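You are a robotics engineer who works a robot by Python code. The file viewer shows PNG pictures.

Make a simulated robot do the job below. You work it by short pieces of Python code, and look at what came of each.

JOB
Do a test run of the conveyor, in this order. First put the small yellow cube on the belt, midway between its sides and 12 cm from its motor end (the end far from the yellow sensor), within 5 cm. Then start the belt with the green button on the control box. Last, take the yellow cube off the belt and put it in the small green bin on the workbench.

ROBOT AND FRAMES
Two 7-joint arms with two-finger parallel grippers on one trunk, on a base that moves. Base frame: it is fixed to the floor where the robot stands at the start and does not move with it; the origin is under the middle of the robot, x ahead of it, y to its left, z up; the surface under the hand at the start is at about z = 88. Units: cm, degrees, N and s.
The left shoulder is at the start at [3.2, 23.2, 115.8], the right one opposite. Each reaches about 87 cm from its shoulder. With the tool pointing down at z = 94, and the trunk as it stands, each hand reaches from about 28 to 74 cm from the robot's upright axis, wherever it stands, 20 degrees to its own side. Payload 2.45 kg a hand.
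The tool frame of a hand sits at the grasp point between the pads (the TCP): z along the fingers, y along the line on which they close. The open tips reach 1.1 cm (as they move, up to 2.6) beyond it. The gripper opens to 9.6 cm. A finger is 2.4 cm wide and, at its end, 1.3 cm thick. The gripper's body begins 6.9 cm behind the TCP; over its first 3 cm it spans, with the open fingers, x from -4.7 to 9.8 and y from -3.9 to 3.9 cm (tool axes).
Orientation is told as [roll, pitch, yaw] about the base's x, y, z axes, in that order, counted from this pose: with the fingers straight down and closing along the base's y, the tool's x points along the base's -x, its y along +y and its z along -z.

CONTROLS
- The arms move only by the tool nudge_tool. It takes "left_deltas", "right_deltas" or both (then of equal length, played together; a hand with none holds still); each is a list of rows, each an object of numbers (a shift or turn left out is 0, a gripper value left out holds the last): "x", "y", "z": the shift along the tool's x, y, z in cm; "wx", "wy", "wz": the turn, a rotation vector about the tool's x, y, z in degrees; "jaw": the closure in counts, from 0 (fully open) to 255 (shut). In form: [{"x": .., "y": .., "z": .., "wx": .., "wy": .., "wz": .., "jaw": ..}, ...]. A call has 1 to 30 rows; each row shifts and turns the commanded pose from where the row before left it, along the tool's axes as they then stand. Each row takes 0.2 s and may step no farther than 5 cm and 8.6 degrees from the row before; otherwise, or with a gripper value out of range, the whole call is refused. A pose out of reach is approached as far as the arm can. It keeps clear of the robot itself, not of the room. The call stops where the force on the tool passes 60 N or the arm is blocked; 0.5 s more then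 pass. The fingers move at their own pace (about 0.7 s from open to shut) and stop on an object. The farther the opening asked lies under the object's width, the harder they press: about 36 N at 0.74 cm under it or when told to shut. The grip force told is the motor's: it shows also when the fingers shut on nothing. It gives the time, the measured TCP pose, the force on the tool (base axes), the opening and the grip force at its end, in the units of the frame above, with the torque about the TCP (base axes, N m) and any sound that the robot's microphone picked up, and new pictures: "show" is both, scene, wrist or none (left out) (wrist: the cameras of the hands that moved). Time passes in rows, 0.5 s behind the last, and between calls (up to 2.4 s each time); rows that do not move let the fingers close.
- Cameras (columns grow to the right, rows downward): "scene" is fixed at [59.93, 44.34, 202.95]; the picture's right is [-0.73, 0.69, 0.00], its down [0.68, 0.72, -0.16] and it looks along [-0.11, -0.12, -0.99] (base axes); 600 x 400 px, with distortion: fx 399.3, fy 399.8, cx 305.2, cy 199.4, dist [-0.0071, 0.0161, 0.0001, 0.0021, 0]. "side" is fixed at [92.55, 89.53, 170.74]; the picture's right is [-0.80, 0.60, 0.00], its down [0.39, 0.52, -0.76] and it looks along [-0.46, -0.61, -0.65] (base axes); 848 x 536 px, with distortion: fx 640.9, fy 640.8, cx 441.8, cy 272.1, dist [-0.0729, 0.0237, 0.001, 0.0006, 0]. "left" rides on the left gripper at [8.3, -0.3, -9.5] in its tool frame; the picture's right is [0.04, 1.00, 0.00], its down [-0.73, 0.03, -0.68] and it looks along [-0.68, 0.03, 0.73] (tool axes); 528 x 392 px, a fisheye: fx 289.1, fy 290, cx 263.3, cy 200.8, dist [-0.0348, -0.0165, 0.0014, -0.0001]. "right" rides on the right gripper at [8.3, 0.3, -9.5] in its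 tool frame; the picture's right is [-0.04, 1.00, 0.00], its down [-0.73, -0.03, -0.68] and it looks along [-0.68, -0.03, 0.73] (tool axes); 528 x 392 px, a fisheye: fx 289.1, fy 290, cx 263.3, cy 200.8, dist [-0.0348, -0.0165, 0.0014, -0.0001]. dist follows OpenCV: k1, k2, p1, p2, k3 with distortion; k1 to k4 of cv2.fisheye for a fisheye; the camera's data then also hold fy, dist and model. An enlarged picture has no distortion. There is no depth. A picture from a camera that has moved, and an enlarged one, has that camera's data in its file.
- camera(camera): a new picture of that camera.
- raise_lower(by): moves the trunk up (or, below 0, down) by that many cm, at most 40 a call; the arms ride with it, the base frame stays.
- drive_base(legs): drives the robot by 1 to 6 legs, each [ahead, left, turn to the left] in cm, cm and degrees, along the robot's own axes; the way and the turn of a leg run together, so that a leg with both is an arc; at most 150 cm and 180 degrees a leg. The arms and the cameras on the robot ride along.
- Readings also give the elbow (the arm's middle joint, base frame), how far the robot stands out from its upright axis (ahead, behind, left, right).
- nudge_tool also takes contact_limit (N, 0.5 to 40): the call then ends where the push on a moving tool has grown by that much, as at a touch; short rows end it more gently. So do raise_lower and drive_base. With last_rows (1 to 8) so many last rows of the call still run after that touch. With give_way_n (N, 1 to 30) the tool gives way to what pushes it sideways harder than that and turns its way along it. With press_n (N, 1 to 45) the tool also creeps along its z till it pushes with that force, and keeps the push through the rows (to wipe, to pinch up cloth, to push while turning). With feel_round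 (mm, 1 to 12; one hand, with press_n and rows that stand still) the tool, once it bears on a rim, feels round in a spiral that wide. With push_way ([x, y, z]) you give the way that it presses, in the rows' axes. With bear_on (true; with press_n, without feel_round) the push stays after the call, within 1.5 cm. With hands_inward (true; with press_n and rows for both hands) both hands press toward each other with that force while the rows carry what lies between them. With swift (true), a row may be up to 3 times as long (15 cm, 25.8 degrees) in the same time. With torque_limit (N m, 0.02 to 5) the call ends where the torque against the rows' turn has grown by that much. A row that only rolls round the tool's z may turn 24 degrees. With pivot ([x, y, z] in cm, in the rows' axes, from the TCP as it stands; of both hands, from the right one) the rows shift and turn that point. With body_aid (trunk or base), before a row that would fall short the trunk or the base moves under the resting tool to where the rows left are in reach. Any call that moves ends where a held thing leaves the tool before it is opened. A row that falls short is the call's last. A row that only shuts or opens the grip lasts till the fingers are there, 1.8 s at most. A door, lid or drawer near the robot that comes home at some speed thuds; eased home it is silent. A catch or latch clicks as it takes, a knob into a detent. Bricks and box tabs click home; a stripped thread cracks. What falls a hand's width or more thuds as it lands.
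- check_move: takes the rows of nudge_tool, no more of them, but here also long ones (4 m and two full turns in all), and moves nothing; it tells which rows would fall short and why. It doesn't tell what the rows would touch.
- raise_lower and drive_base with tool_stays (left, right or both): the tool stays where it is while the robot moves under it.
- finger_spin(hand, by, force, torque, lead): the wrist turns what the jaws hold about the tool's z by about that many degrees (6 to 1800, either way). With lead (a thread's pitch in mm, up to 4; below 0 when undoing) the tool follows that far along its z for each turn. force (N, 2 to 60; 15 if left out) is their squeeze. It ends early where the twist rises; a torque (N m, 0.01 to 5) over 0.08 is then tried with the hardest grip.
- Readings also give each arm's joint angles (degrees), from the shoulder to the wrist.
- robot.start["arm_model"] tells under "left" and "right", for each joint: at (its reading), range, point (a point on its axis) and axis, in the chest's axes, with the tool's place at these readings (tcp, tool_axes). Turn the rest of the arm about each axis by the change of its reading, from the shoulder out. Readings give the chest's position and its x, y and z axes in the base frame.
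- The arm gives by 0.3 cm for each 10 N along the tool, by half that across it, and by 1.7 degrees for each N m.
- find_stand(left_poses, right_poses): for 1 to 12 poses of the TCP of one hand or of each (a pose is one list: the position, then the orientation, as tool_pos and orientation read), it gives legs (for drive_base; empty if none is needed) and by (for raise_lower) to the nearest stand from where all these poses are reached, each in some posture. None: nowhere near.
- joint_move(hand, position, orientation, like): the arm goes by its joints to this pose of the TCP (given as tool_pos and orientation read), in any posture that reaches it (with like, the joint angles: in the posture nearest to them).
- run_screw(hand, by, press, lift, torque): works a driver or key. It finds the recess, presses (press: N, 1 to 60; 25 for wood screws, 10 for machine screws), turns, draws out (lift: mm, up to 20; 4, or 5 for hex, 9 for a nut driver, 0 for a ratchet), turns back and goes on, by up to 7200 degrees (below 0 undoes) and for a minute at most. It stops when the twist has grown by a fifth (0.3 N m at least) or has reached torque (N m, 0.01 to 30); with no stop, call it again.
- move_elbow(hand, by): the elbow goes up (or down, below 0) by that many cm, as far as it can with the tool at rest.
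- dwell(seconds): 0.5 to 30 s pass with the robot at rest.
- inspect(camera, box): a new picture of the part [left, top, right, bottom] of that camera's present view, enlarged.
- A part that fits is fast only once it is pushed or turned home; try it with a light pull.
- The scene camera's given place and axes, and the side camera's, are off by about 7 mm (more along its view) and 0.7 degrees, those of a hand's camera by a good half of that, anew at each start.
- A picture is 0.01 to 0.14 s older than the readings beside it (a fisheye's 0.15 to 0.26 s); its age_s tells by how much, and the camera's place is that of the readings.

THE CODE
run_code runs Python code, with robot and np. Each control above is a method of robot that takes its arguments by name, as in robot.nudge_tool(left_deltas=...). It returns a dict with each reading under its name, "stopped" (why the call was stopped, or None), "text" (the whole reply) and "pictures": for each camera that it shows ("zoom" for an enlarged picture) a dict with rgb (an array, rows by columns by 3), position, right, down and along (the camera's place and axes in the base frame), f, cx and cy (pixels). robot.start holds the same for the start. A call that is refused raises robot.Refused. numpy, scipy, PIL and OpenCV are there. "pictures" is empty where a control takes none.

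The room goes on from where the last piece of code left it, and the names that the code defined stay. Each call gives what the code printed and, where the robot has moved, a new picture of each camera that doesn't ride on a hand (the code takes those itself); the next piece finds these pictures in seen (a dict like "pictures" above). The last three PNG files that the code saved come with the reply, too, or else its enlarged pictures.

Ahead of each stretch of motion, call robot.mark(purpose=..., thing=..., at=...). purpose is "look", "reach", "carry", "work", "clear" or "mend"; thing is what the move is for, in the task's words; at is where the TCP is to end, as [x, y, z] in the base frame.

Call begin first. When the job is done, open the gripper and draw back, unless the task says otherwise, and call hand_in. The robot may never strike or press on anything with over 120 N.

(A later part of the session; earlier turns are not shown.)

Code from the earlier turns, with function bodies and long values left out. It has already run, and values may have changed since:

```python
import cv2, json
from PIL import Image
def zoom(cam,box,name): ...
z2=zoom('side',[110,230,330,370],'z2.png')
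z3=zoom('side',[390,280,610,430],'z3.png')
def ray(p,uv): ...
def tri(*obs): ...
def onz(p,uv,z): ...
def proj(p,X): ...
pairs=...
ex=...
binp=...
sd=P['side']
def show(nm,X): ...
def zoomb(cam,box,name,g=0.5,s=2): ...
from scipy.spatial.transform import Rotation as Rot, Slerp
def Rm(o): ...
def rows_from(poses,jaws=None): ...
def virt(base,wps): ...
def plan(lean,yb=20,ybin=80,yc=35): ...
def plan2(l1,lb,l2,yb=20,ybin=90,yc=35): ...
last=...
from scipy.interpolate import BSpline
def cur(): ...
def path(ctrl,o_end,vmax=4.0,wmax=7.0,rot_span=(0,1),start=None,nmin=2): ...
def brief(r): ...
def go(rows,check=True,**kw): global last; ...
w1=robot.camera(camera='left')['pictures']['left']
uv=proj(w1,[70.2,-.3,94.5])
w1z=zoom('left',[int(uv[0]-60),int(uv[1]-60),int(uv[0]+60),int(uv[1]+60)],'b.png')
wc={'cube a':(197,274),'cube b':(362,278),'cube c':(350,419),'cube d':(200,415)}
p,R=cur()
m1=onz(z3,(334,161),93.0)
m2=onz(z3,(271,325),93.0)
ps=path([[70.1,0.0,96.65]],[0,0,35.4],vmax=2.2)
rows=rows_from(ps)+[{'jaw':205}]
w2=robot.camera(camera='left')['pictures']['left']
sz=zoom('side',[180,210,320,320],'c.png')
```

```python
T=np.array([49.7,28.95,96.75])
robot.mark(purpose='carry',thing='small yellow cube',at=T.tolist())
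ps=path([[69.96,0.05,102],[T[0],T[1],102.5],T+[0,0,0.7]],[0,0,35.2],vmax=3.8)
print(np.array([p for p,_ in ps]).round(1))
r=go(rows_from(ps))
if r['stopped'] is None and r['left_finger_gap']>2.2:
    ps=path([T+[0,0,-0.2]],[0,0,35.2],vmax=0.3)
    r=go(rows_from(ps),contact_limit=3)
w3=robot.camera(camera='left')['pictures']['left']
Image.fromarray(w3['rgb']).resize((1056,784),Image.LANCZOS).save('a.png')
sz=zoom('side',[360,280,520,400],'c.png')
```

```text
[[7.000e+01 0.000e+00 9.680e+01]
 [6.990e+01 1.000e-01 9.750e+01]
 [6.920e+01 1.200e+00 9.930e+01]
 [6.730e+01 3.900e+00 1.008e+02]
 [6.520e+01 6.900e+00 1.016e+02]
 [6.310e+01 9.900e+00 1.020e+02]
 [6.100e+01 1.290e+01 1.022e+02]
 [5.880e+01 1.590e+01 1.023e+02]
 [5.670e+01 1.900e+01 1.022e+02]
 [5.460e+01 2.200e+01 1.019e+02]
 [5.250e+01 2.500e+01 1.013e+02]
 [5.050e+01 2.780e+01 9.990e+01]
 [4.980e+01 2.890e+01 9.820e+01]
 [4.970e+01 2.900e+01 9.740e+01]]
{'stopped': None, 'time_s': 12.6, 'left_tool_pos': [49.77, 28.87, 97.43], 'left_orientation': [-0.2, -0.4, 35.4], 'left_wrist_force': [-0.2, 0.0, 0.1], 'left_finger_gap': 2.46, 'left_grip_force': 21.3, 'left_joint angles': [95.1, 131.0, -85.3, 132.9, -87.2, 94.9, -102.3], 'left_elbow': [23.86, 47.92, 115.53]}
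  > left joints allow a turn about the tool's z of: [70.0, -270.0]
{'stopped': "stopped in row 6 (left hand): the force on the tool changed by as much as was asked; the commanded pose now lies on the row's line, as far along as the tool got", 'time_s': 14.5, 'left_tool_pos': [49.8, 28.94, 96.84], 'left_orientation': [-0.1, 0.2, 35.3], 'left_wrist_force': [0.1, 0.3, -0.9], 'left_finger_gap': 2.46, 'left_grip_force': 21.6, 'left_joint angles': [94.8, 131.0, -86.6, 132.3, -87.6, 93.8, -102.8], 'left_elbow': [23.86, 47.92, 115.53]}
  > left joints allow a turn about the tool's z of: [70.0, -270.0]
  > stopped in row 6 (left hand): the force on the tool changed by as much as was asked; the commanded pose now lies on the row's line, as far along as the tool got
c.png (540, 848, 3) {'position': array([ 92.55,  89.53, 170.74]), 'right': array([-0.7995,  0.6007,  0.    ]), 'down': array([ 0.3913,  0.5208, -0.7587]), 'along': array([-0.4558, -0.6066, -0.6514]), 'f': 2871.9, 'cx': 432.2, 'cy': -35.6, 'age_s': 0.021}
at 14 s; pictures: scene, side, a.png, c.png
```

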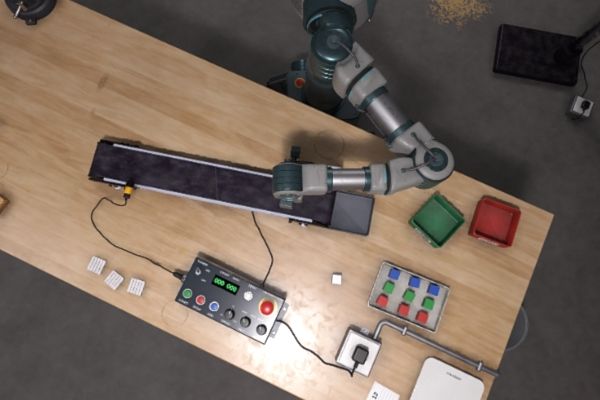

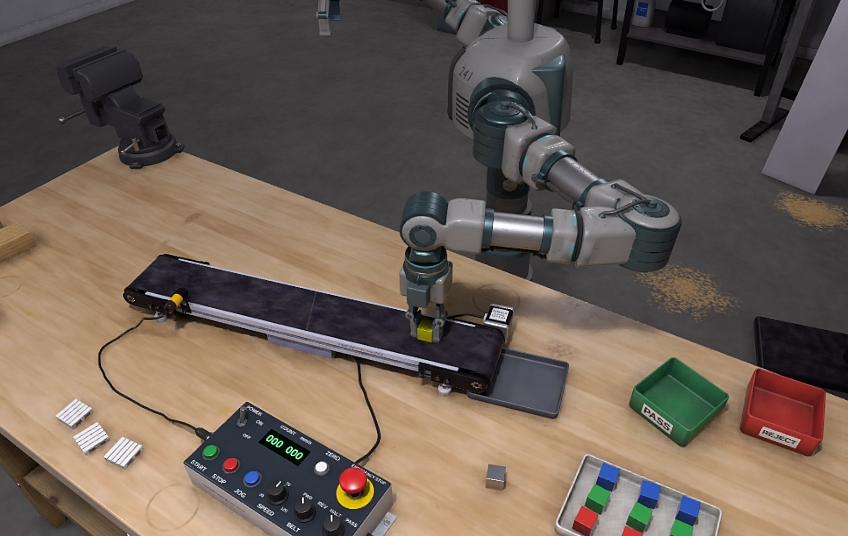

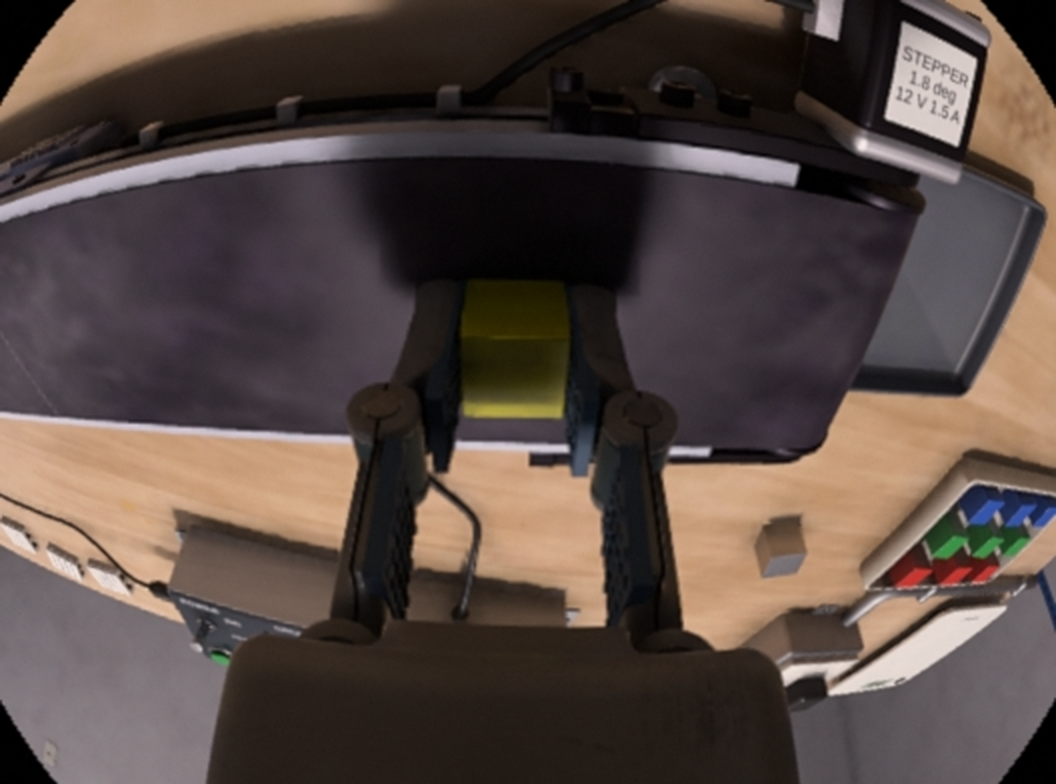

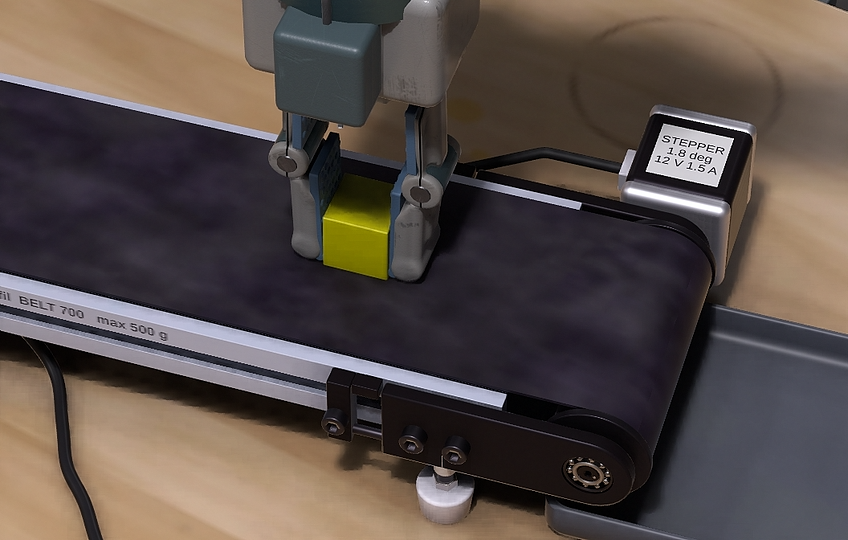

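```python
bd=np.array([0.578,-0.816,0]);bn=np.array([0.816,0.578,0])
cc=(onz(sz,(323,218),95.8)+onz(sz,(388,232),95.8))/2-1.25*bn
e=onz(sz,(690,340),91.8);sa=onz(sz,(500,195),93.3);sb=onz(sz,(350,352),93.3)
print('cube',cc,'from end',(cc-e)@bd,'to sides',(cc-sa)@bn,(sb-cc)@bn)
print('green',tri((w3,(220/2,659/2)),pairs['green'][0]))
G=np.array([87.7,28.7,93.45]);ob=[0,-15,22];Rb=Rm(ob)
Pb=G-Rb@[0.9,0,3.2];print(Pb)
p,R=cur()
robot.mark(purpose='clear',thing='small yellow cube',at=(p+[0,0,4]).tolist())
r=go([{'jaw':135}],check=False)
ps=path([p+[0,0,8],[68,28.8,106],Pb+[0,0,3.8]],ob,vmax=3.8,rot_span=(.12,.95))
jaws=[135 if np.linalg.norm(q-p)<8 else 255 for q,_ in ps[1:]]
np.set_printoptions(suppress=True)
print(np.array([q for q,_ in ps]).round(1),jaws)
robot.mark(purpose='reach',thing='green button on the control box',at=(Pb+[0,0,3.8]).round(1).tolist())
r=go(rows_from(ps,jaws))
w4=robot.camera(camera='left')['pictures']['left']
Image.fromarray(w4['rgb']).resize((1056,784),Image.LANCZOS).save('a.png')
uv=proj(w4,G);print(uv)
w4z=zoom('left',[int(uv[0]-70),int(uv[1]-70),int(uv[0]+90),int(uv[1]+90)],'b.png')
sz=zoom('side',[140,350,320,490],'c.png')
```

```text
cube [50.025  28.9375 95.8   ] from end 12.238469999999998 to sides 4.199254999999998 4.992985000000002
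green (array([87.92, 28.84, 93.4 ]), [0.0, 0.0])
[87.73811866 28.71540094 96.77389978]
{'stopped': None, 'time_s': 15.2, 'left_tool_pos': [49.92, 28.88, 96.79], 'left_orientation': [0.0, 0.2, 35.3], 'left_wrist_force': [0.5, -0.4, 0.9], 'left_finger_gap': 4.53, 'left_grip_force': 0.1, 'left_joint angles': [94.7, 130.8, -86.7, 132.2, -87.6, 93.7, -102.7], 'left_elbow': [24.14, 47.94, 115.44]}
  > left joints allow a turn about the tool's z of: [70.0, -270.0]
[[ 49.9  28.9  96.8]
 [ 49.9  28.9  97.5]
 [ 50.3  28.9  99.8]
 [ 52.1  28.9 103. ]
 [ 55.3  28.9 104.8]
 [ 59.   28.9 105.4]
 [ 62.8  28.8 105.4]
 [ 66.5  28.8 105.1]
 [ 70.2  28.8 104.6]
 [ 73.9  28.8 103.9]
 [ 77.6  28.8 103.1]
 [ 81.2  28.7 102.3]
 [ 84.8  28.7 101.4]
 [ 87.   28.7 100.8]
 [ 87.7  28.7 100.6]] [135, 135, 135, 255, 255, 255, 255, 255, 255, 255, 255, 255, 255, 255]
{'stopped': None, 'time_s': 18.5, 'left_tool_pos': [87.38, 28.81, 100.52], 'left_orientation': [-0.1, -15.1, 21.9], 'left_wrist_force': [0.4, 0.1, -0.3], 'left_finger_gap': 0.0, 'left_grip_force': 26.0, 'left_joint angles': [79.1, 75.1, -56.1, 50.4, -114.5, 90.2, -146.3], 'left_elbow': [51.03, 30.58, 114.81]}
  > left joints allow a turn about the tool's z of: [20.0, -320.0]
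[261.6  96.1]
b.png (528, 528, 3) {'position': array([ 77.78,  24.59, 107.66]), 'right': array([-0.4074,  0.9131, -0.0131]), 'down': array([0.4815, 0.227 , 0.8465]), 'along': array([ 0.776 ,  0.3386, -0.5322]), 'f': 772.1, 'cx': 236.9, 'cy': 567.4, 'age_s': 0.206}
c.png (540, 848, 3) {'position': array([ 92.55,  89.53, 170.74]), 'right': array([-0.7995,  0.6007,  0.    ]), 'down': array([ 0.3913,  0.5208, -0.7587]), 'along': array([-0.4558, -0.6066, -0.6514]), 'f': 2392.9, 'cx': 1228.9, 'cy': -292.1, 'age_s': 0.034}
at 19 s; pictures: scene, side, a.png, b.png, c.png
```

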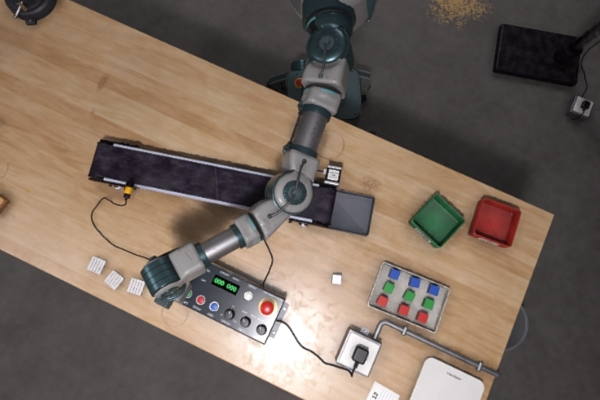

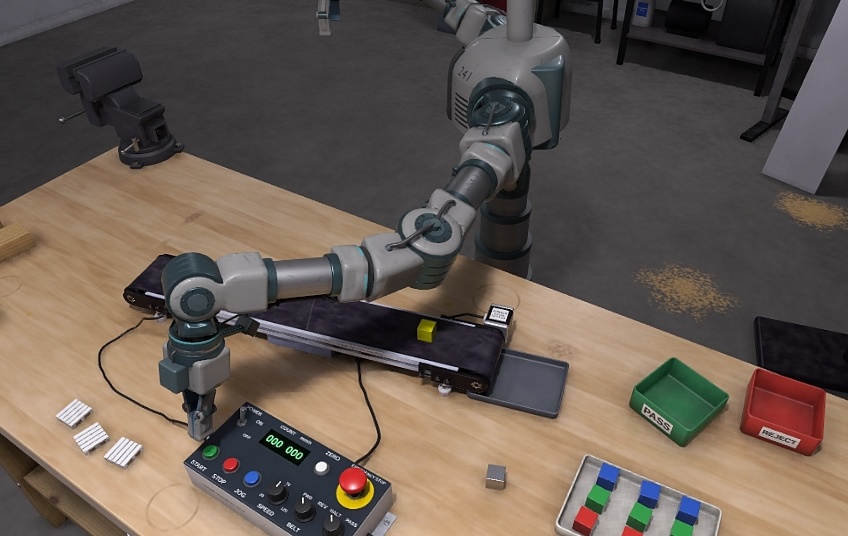

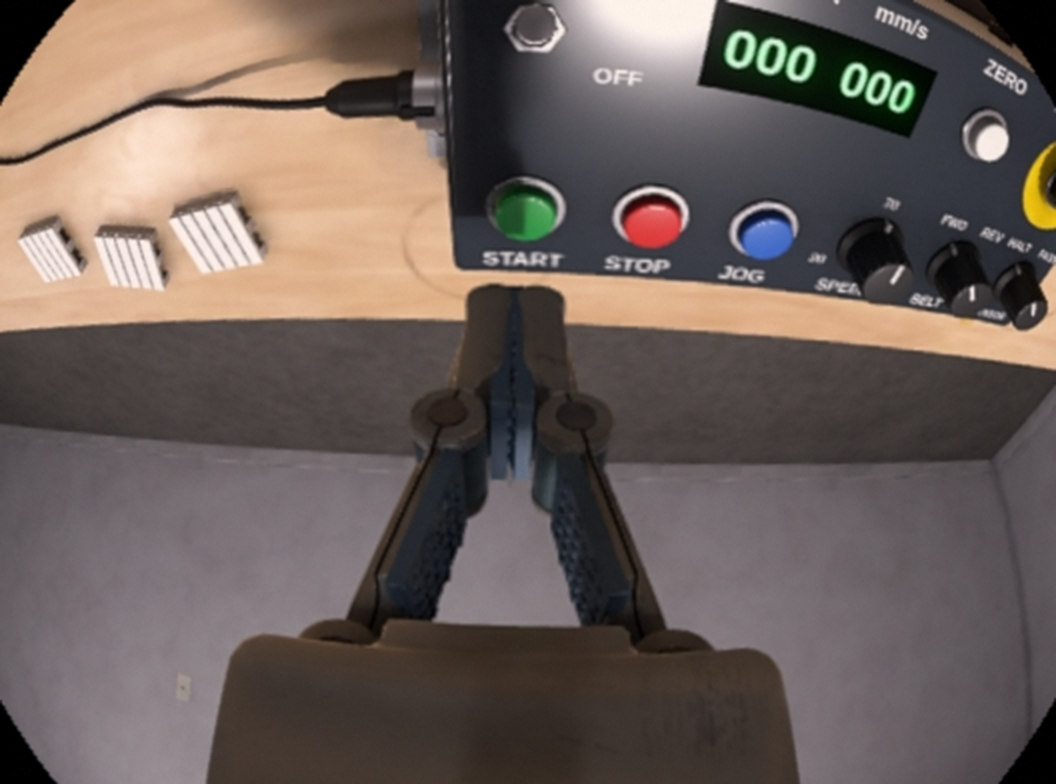

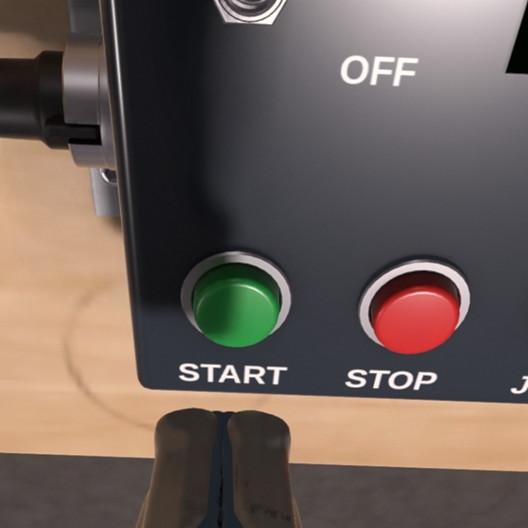

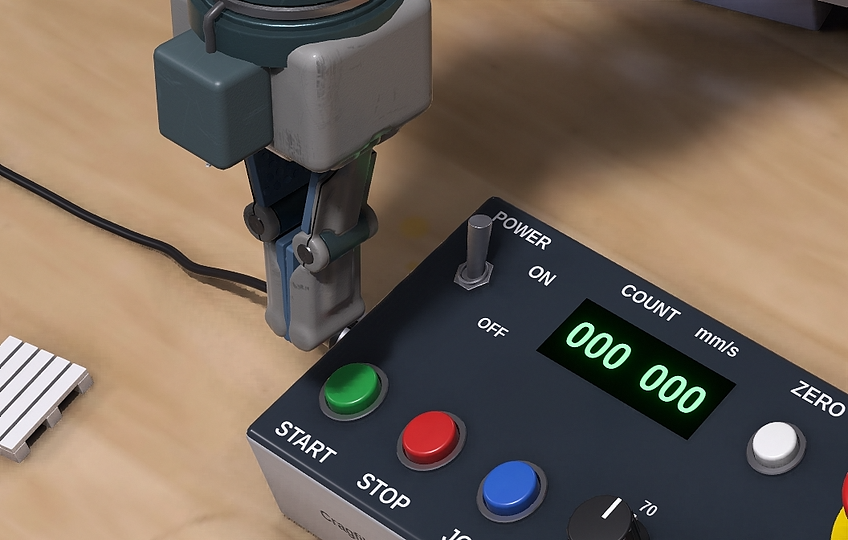

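```python
Gm,e=tri((w4z,(236,313)),(sz,(351,384)));print('button',Gm,e)
print('tip corner',tri((w4z,(286,421)),(sz,(362,316))))
p,R=cur()
for z in (2.6,3.0,3.3):
    print(z,'near mid',proj(w4z,p+R@[1.1,0,z]),'far mid side',proj(sz,p+R@[-1.1,0,z]),(p+R@[1.1,0,z]).round(2),(p+R@[1.1,1.2,z]).round(2))
for z in (97.0,97.4): print(onz(w4z,(223,411),z),onz(sz,(289,340),z+.55))
zb={'position':sd['position'],'right':sd['right'],'down':sd['down'],'along':sd['along'],'f':7575.2,'cx':3559.8,'cy':-33.3}
print('sensor body middle',tri((zb,(378,305)),(w2,(279/2,541/2))))
print('lens',tri((zb,(462,218)),(w2,(256/2,486/2))))
```

```text
button [88.06 29.1  93.95] [0.16, 0.16]
tip corner (array([86.91, 29.65, 97.86]), [0.17, 0.17])
2.6 near mid [241.5 398.1] far mid side [295.7 333.4] [87.02 28.66 97.72] [86.58 29.78 97.72]
3.0 near mid [241.4 386.7] far mid side [296.2 341.9] [87.12 28.7  97.34] [86.67 29.81 97.34]
3.3 near mid [241.4 378.6] far mid side [296.6 348.2] [87.19 28.73 97.05] [86.75 29.84 97.05]
[88.17 28.78 97.  ] [89.25 28.96 97.55]
[87.78 28.62 97.4 ] [89.27 29.29 97.95]
sensor body middle (array([81.39, -2.08, 95.77]), [0.14, 0.14])
lens (array([79.65, -3.72, 95.26]), [0.08, 0.08])
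at 19 s; pictures: none, as the robot has not moved
```

```python
E0=np.array([42.95,38.8,0])
def cube_side():
    rr=robot.camera(camera='side');q=rr['pictures']['side']
    h=cv2.cvtColor(q['rgb'],cv2.COLOR_RGB2HSV)
    m=((h[...,0]>=26)&(h[...,0]<=36)&(h[...,1]>170)&(h[...,2]>70)).astype(np.uint8)
    k,lab,stt,cen=cv2.connectedComponentsWithStats(m)
    if k<2: return None
    i=1+np.argmax(stt[1:,4]);X=onz(q,cen[i],94.6)
    return X,round(float((X-E0)@bd),2),int(stt[i,4])
c0=cube_side();print(c0)
p,R=cur();Pb=p+[0.4,0.45,-3.9]
pts=[p,p+[0.3,0.35,-1.6],Pb+[0,0,0.7]]+[Pb+[0,0,0.7-0.2*i] for i in range(1,10)]
pts+=[pts[-1]+[0,0,1.5],pts[-1]+[0,0,4.0]]
rows=rows_from([(q,R) for q in pts])
H=np.array([74.4,-6.0,102.8])
ps=path([[84,20,106],[76,-2,105],H],[0,0,35.3],start=(pts[-1],R))
print(robot.check_move(left_deltas=rows+rows_from(ps))['text'])
robot.mark(purpose='work',thing='green button on the control box',at=Pb.round(1).tolist())
r=go(rows,contact_limit=9,last_rows=2)
c1=cube_side();print(c1)
if c1 and c1[1]-c0[1]>1:
    ps=path([[84,20,106],[76,-2,105],H],[0,0,35.3])
    robot.mark(purpose='reach',thing='small yellow cube',at=H.tolist())
    r=go(rows_from(ps,[255,255]+[100]*(len(ps)-3)),check=False)
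    prev=cube_side();print(prev)
    for i in range(14):
        last=robot.dwell(seconds=0.5);c=cube_side();print(last['time_s'],c)
        if c is None or abs(c[1]-prev[1])<0.15 or c[1]>58: break
        prev=c
w5=robot.camera(camera='left')['pictures']['left']
Image.fromarray(w5['rgb']).resize((1056,784),Image.LANCZOS).save('a.png')
zoom('side',[170,390,410,536],'b.png')
sz=zoom('side',[140,210,280,320],'c.png')
```

```text
(array([50.28, 28.75, 94.6 ]), 12.44, 300)
every row is in reach
{'stopped': None, 'time_s': 23.6, 'left_tool_pos': [87.96, 29.18, 100.68], 'left_orientation': [0.0, -15.2, 21.9], 'left_wrist_force': [0.7, 0.6, -0.6], 'left_finger_gap': 0.0, 'left_grip_force': 26.5, 'left_joint angles': [80.3, 74.0, -56.0, 47.5, -115.6, 90.0, -148.2], 'left_elbow': [51.2, 30.29, 114.89]}
  > left joints allow a turn about the tool's z of: [20.0, -320.0]
  > a touch in row 11; it went on from row 12
  > heard: click
(array([61.78, 13.23, 94.6 ]), 31.75, 244)
{'stopped': None, 'time_s': 26.9, 'left_tool_pos': [74.04, -6.2, 102.4], 'left_orientation': [0.2, 0.1, 35.4], 'left_wrist_force': [0.3, 0.4, 0.5], 'left_finger_gap': 5.88, 'left_grip_force': 0.0, 'left_joint angles': [87.2, 53.5, -66.3, 73.9, -99.0, 107.0, -85.8], 'left_elbow': [55.41, 18.32, 114.46]}
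  > left joints allow a turn about the tool's z of: [80.0, -260.0]
(array([74.77, -5.83, 94.6 ]), 54.81, 316)
27.6 (array([74.88, -5.96, 94.6 ]), 54.98, 313)
28.1 (array([74.9 , -5.96, 94.6 ]), 54.99, 311)
b.png (540, 848, 3) {'position': array([ 92.55,  89.53, 170.74]), 'right': array([-0.7995,  0.6007,  0.    ]), 'down': array([ 0.3913,  0.5208, -0.7587]), 'along': array([-0.4558, -0.6066, -0.6514]), 'f': 2204.9, 'cx': 957.8, 'cy': -397.9, 'age_s': 0.023}
c.png (540, 848, 3) {'position': array([ 92.55,  89.53, 170.74]), 'right': array([-0.7995,  0.6007,  0.    ]), 'down': array([ 0.3913,  0.5208, -0.7587]), 'along': array([-0.4558, -0.6066, -0.6514]), 'f': 3090.9, 'cx': 1556.7, 'cy': 305.4, 'age_s': 0.023}
at 28 s; pictures: scene, side, a.png, b.png, c.png
```

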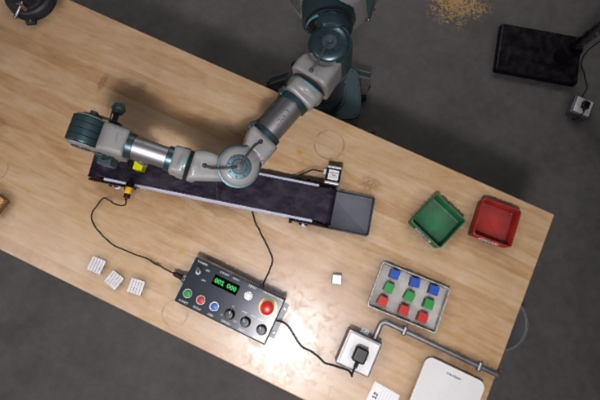

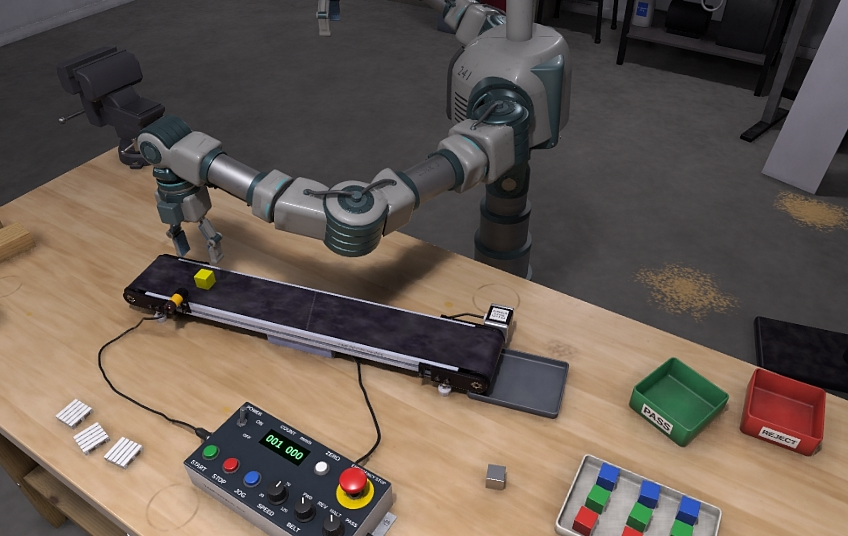

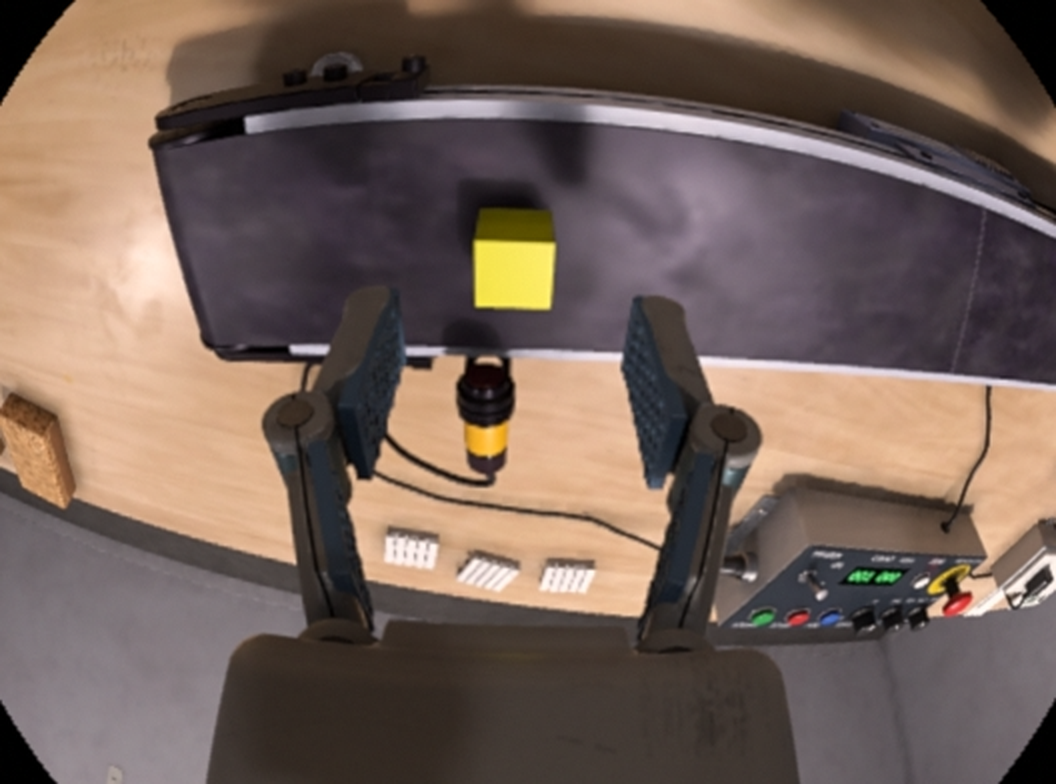

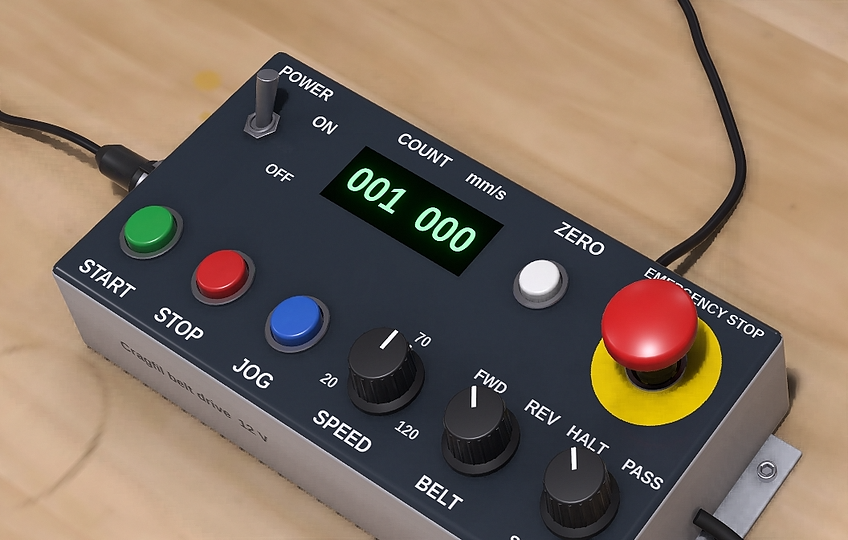

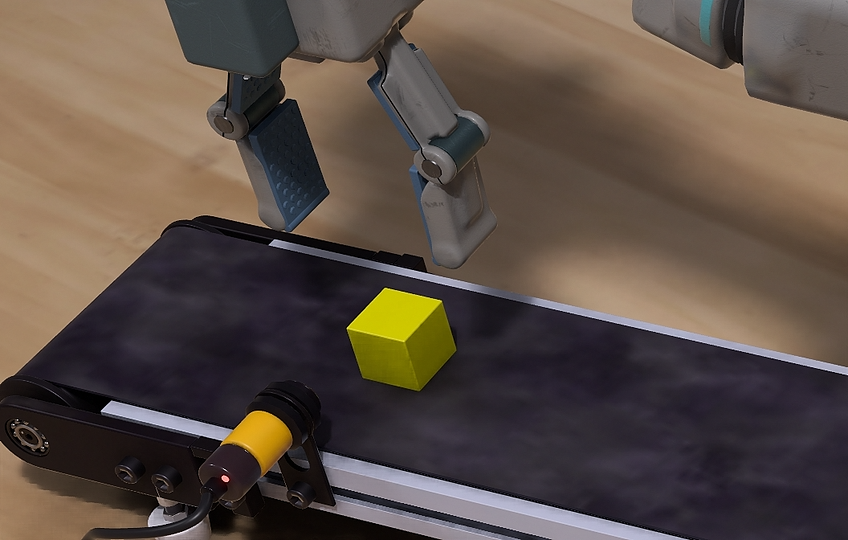

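```python
C1=np.array([onz(sz,uv,95.8) for uv in [(385,288),(442,300),(406,342),(347,328)]])
C0=np.array([onz(*pairs[k][0],95.8) for k in wc])
Cw=np.array([onz(w5,(u/2-.25,v/2-.25),95.8) for u,v in [(475,239),(555,241),(552,309),(476,307)]])
print(C1.mean(0),C0.mean(0),Cw.mean(0),np.degrees(np.arctan2(*(Cw[3]+Cw[2]-Cw[0]-Cw[1])[1::-1])))
T2=np.array([70.05,0.05,96.75])+C1.mean(0)-C0.mean(0);print(T2)
for z in (91.3,91.8): print('bin',np.mean([onz(*binp[k][0],z) for k in ['b1','b2','b3','b4']],0),np.mean([onz(*binp[k][1],z) for k in ['b1','b2','b3','b4']],0))
p,R=cur();print(p)
robot.mark(purpose='reach',thing='small yellow cube',at=T2.round(1).tolist())
ps=path([T2+[0,0,3],T2],[0,0,35.3],vmax=2.2)
r=go(rows_from(ps)+[{'jaw':205}])
w6=robot.camera(camera='left')['pictures']['left']
Image.fromarray(w6['rgb']).resize((1056,784),Image.LANCZOS).save('a.png')
sz=zoom('side',[140,210,280,320],'c.png')
```

```text
[74.8725 -5.735  95.8   ] [70.2875  0.135  95.8   ] [75.0125 -5.755  95.8   ] 36.30819231327757
[74.635 -5.82  96.75 ]
bin [24.2625 61.4475 91.3   ] [24.0725 60.775  91.3   ]
bin [24.6925 61.625  91.8   ] [24.23  60.705 91.8  ]
[ 74.06  -6.17 102.4 ]
{'stopped': None, 'time_s': 30.3, 'left_tool_pos': [74.75, -5.67, 96.92], 'left_orientation': [-0.3, 0.2, 35.3], 'left_wrist_force': [0.7, -0.4, 0.3], 'left_finger_gap': 2.49, 'left_grip_force': 21.1, 'left_joint angles': [81.7, 54.8, -67.2, 74.1, -100.2, 100.4, -87.2], 'left_elbow': [54.92, 19.4, 112.62]}
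  > left joints allow a turn about the tool's z of: [80.0, -260.0]
c.png (540, 848, 3) {'position': array([ 92.55,  89.53, 170.74]), 'right': array([-0.7995,  0.6007,  0.    ]), 'down': array([ 0.3913,  0.5208, -0.7587]), 'along': array([-0.4558, -0.6066, -0.6514]), 'f': 3090.9, 'cx': 1556.7, 'cy': 305.4, 'age_s': 0.016}
at 30 s; pictures: scene, side, a.png, c.png
```

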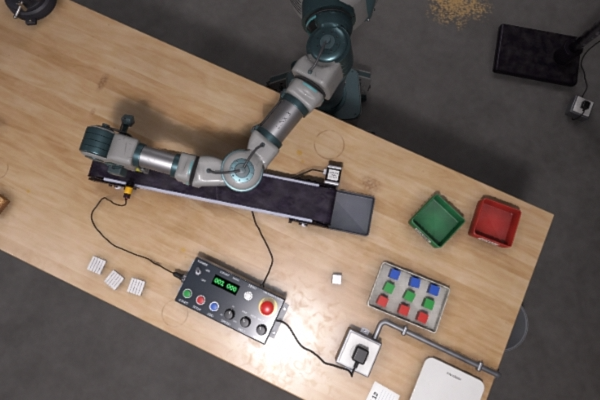

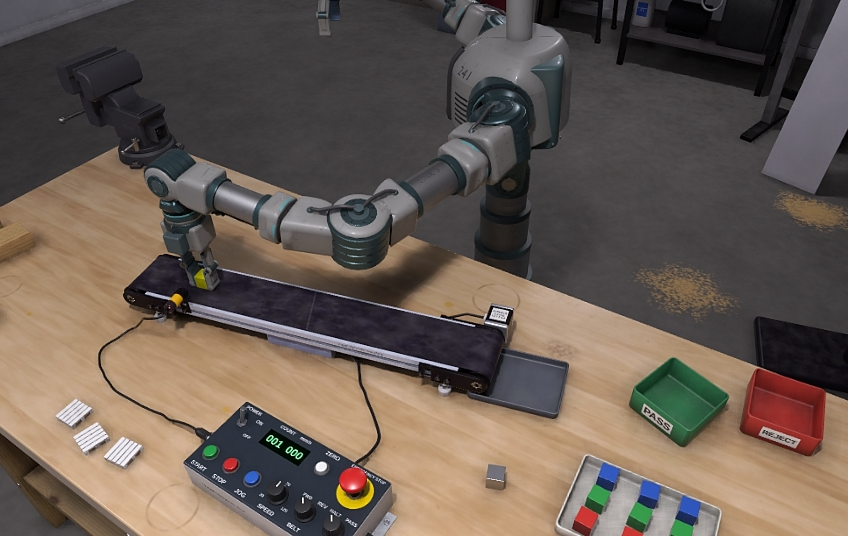

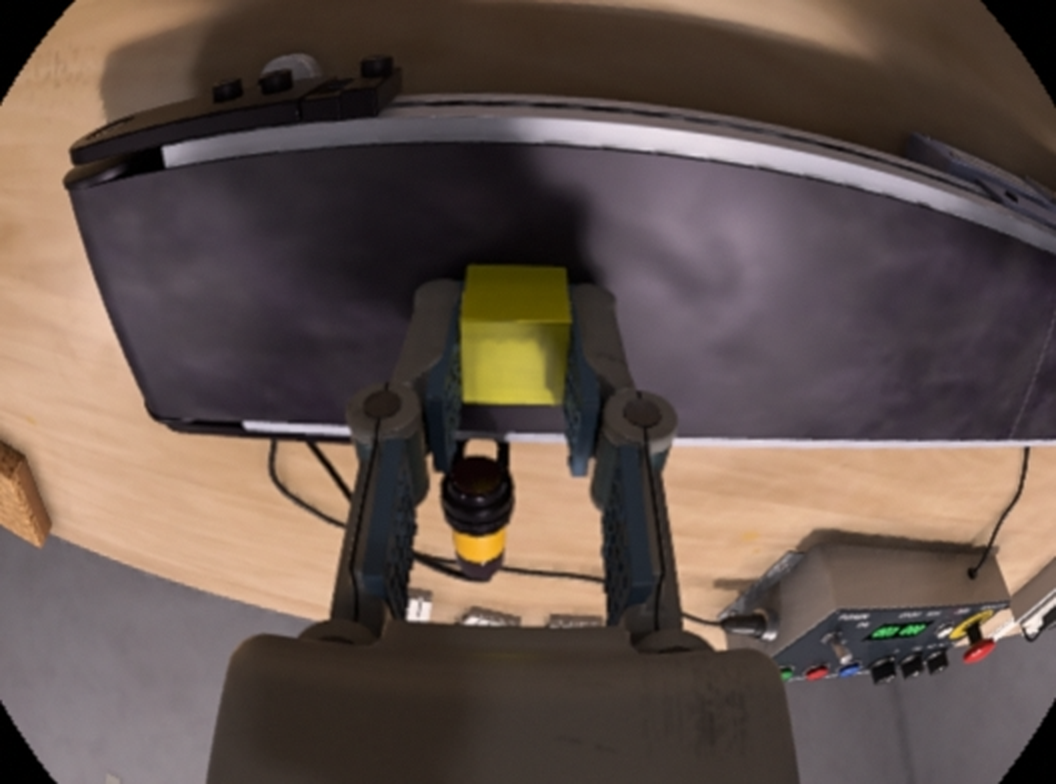

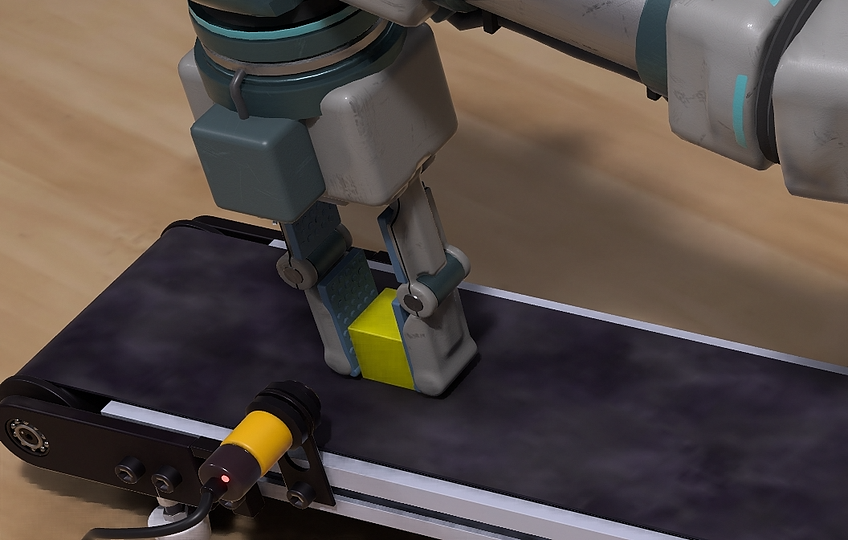

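```python
B=np.array([24.3,61.4,0]);bx,by,h=last['robot x, y, heading'];print(bx,by,h)
Q=Rot.from_euler('z',h,degrees=True).apply(B)+[bx,by,103.0];print(Q)
p,R=cur()
ps=path([p+[-0.3,0,6.5],Q],[0,0,90+h],vmax=3.8,rot_span=(.1,1))
rows=rows_from(ps)
print(robot.check_move(left_deltas=rows+[{'z':12.5}])['text'])
robot.mark(purpose='carry',thing='small yellow cube',at=[24.3,61.4,91.3])
r=go(rows)
if r['stopped'] is None and r['left_finger_gap']>2.2:
    last=robot.drive_base(legs=[[-4.3,0.6,40.4]]);brief(last);print(last['robot x, y, heading'])
w7=robot.camera(camera='left')['pictures']['left']
Image.fromarray(w7['rgb']).resize((1056,784),Image.LANCZOS).save('a.png')
sz=zoom('side',[600,290,840,470],'c.png')
```

```text
3.65 -1.93 -40.4
[ 61.9499428   29.07913849 103.        ]
every row is in reach
{'stopped': None, 'time_s': 33.3, 'left_tool_pos': [61.99, 28.87, 103.34], 'left_orientation': [0.2, 0.0, 49.4], 'left_wrist_force': [-0.6, 1.3, -0.4], 'left_finger_gap': 2.49, 'left_grip_force': 21.9, 'left_joint angles': [80.1, 113.0, -67.6, 107.1, -82.1, 98.3, -94.4], 'left_elbow': [34.88, 44.97, 119.32]}
  > left joints allow a turn about the tool's z of: [70.0, -270.0]
{'stopped': None, 'time_s': 35.7, 'left_tool_pos': [24.37, 61.19, 103.33], 'left_orientation': [0.5, -0.2, 89.7], 'left_wrist_force': [-0.1, 0.8, 0.3], 'left_finger_gap': 2.49, 'left_grip_force': 20.8, 'left_joint angles': [79.9, 112.7, -67.4, 107.2, -82.3, 98.6, -94.1], 'left_elbow': [-6.69, 55.7, 119.31]}
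[-0.04, -0.09, -0.2]
c.png (540, 848, 3) {'position': array([ 92.55,  89.53, 170.74]), 'right': array([-0.7995,  0.6007,  0.    ]), 'down': array([ 0.3913,  0.5208, -0.7587]), 'along': array([-0.4558, -0.6066, -0.6514]), 'f': 1862.4, 'cx': -402.9, 'cy': -52.2, 'age_s': 0.041}
at 36 s; pictures: scene, side, a.png, c.png
```

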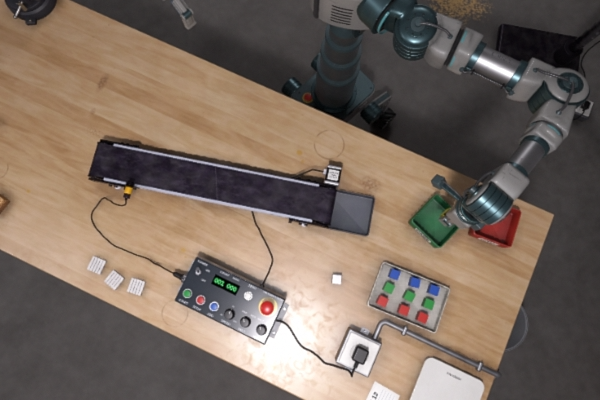

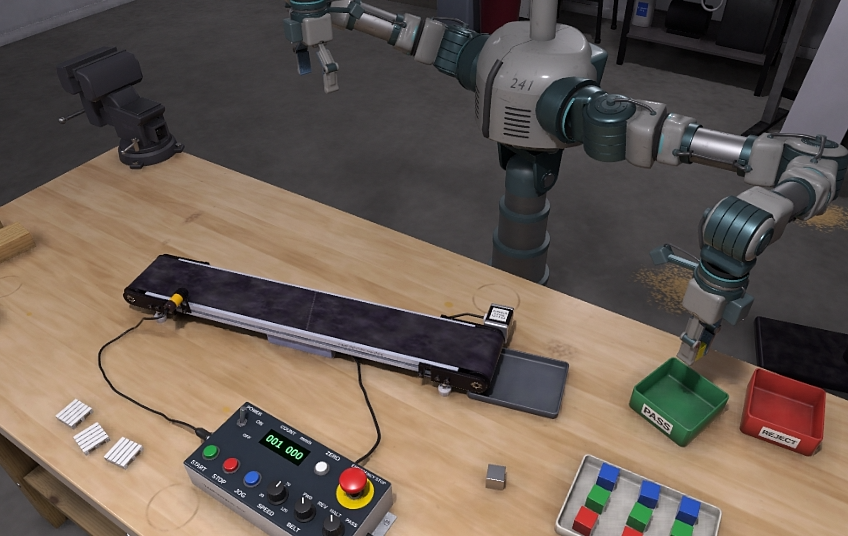

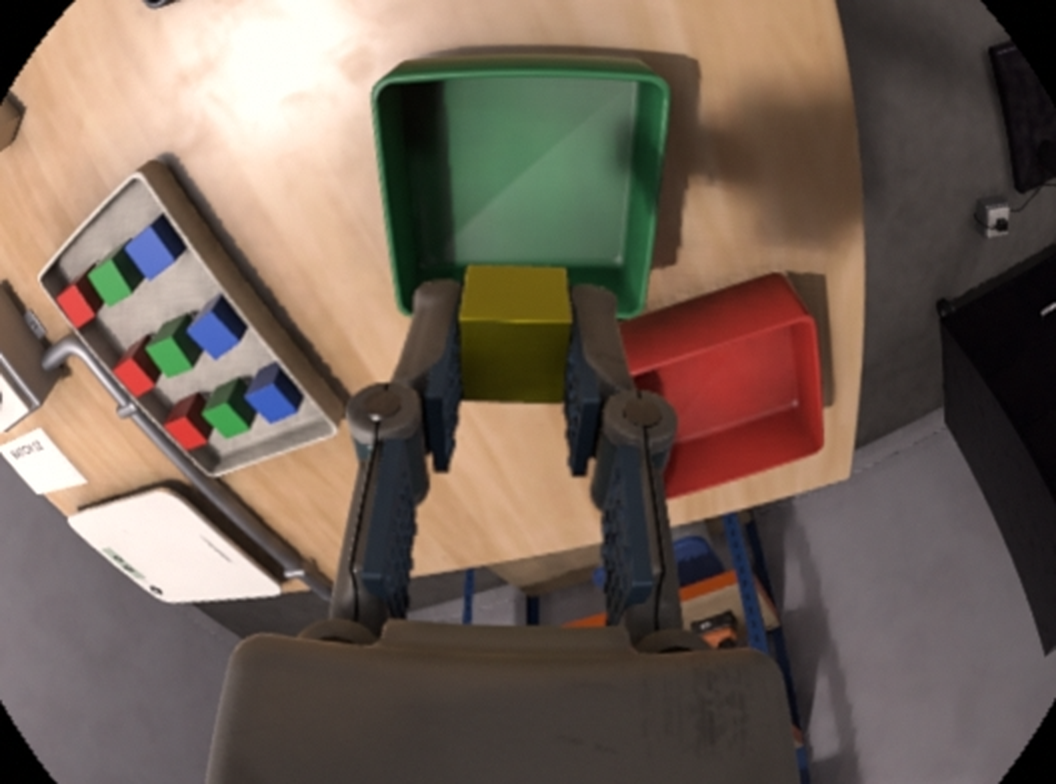

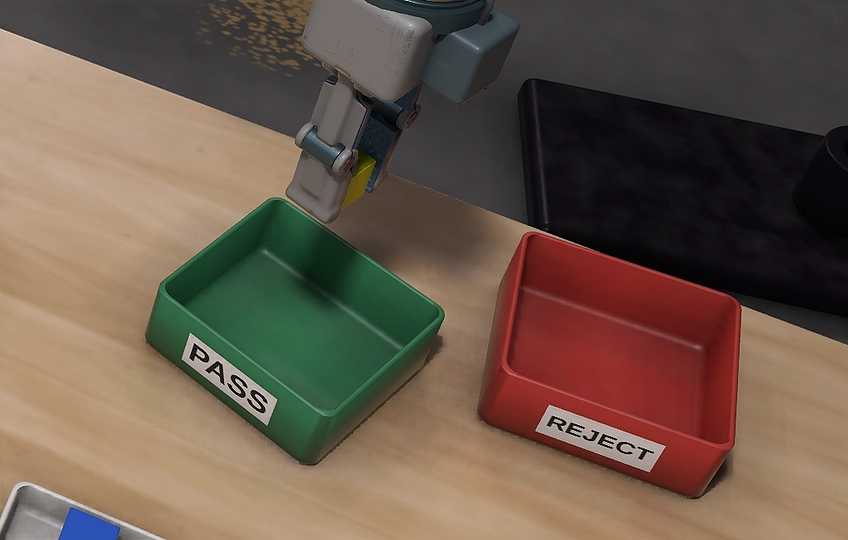

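```python
wb={'b1':(664,84),'b2':(640,314),'b3':(402,312),'b4':(377,85),'floor2':(624,262)}
X={k:tri((w7,(v[0]/2,v[1]/2)),binp[k][0]) for k,v in wb.items()};print(X)
Bc=np.mean([X[k][0] for k in ['b1','b2','b3','b4']],0);print(Bc)
zf=min(X['floor2'][0][2],Bc[2]-3.6);print('floor',zf)
assert np.linalg.norm(Bc[:2]-B[:2])<1.5 and 86.5<zf<88.8
zt=zf+3.55
robot.mark(purpose='carry',thing='small yellow cube',at=[round(Bc[0],1),round(Bc[1],1),round(zt,1)])
ps=path([[Bc[0],Bc[1],zt+1.0]],[0,0,90],vmax=3)
r=go(rows_from(ps))
if r['stopped'] is None:
    r=go([{'z':0.2}]*11,contact_limit=3)
w8=robot.camera(camera='left')['pictures']['left']
Image.fromarray(w8['rgb']).resize((1056,784),Image.LANCZOS).save('a.png')
sz=zoom('side',[600,290,840,470],'c.png')
```

```text
{'b1': (array([19.56, 56.41, 91.82]), [0.28, 0.28]), 'b2': (array([19.15, 66.83, 91.81]), [0.24, 0.24]), 'b3': (array([29.59, 67.06, 91.87]), [0.11, 0.11]), 'b4': (array([29.88, 56.76, 91.9 ]), [0.21, 0.21]), 'floor2': (array([19.62, 65.95, 88.39]), [0.44, 0.44])}
[24.545 61.765 91.85 ]
floor 88.25
{'stopped': None, 'time_s': 37.2, 'left_tool_pos': [24.41, 61.8, 92.86], 'left_orientation': [0.0, 0.0, 89.7], 'left_wrist_force': [-0.1, -0.2, -0.4], 'left_finger_gap': 2.49, 'left_grip_force': 21.3, 'left_joint angles': [76.6, 112.8, -83.0, 107.6, -86.5, 79.9, -95.2], 'left_elbow': [-6.74, 55.98, 119.34]}
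  > left joints allow a turn about the tool's z of: [70.0, -260.0]
{'stopped': "stopped in row 10 (left hand): the force on the tool changed by as much as was asked; the commanded pose now lies on the row's line, as far along as the tool got", 'time_s': 39.7, 'left_tool_pos': [24.55, 61.86, 91.23], 'left_orientation': [0.0, 0.0, 89.7], 'left_wrist_force': [-0.5, -0.1, -0.3], 'left_finger_gap': 2.49, 'left_grip_force': 20.8, 'left_joint angles': [75.5, 112.4, -85.0, 107.5, -87.1, 77.0, -95.0], 'left_elbow': [-6.26, 56.01, 119.12]}
  > left joints allow a turn about the tool's z of: [70.0, -260.0]
  > stopped in row 10 (left hand): the force on the tool changed by as much as was asked; the commanded pose now lies on the row's line, as far along as the tool got
c.png (540, 848, 3) {'position': array([ 92.55,  89.53, 170.74]), 'right': array([-0.7995,  0.6007,  0.    ]), 'down': array([ 0.3913,  0.5208, -0.7587]), 'along': array([-0.4558, -0.6066, -0.6514]), 'f': 1862.4, 'cx': -402.9, 'cy': -52.2, 'age_s': 0.034}
at 40 s; pictures: scene, side, a.png, c.png
```

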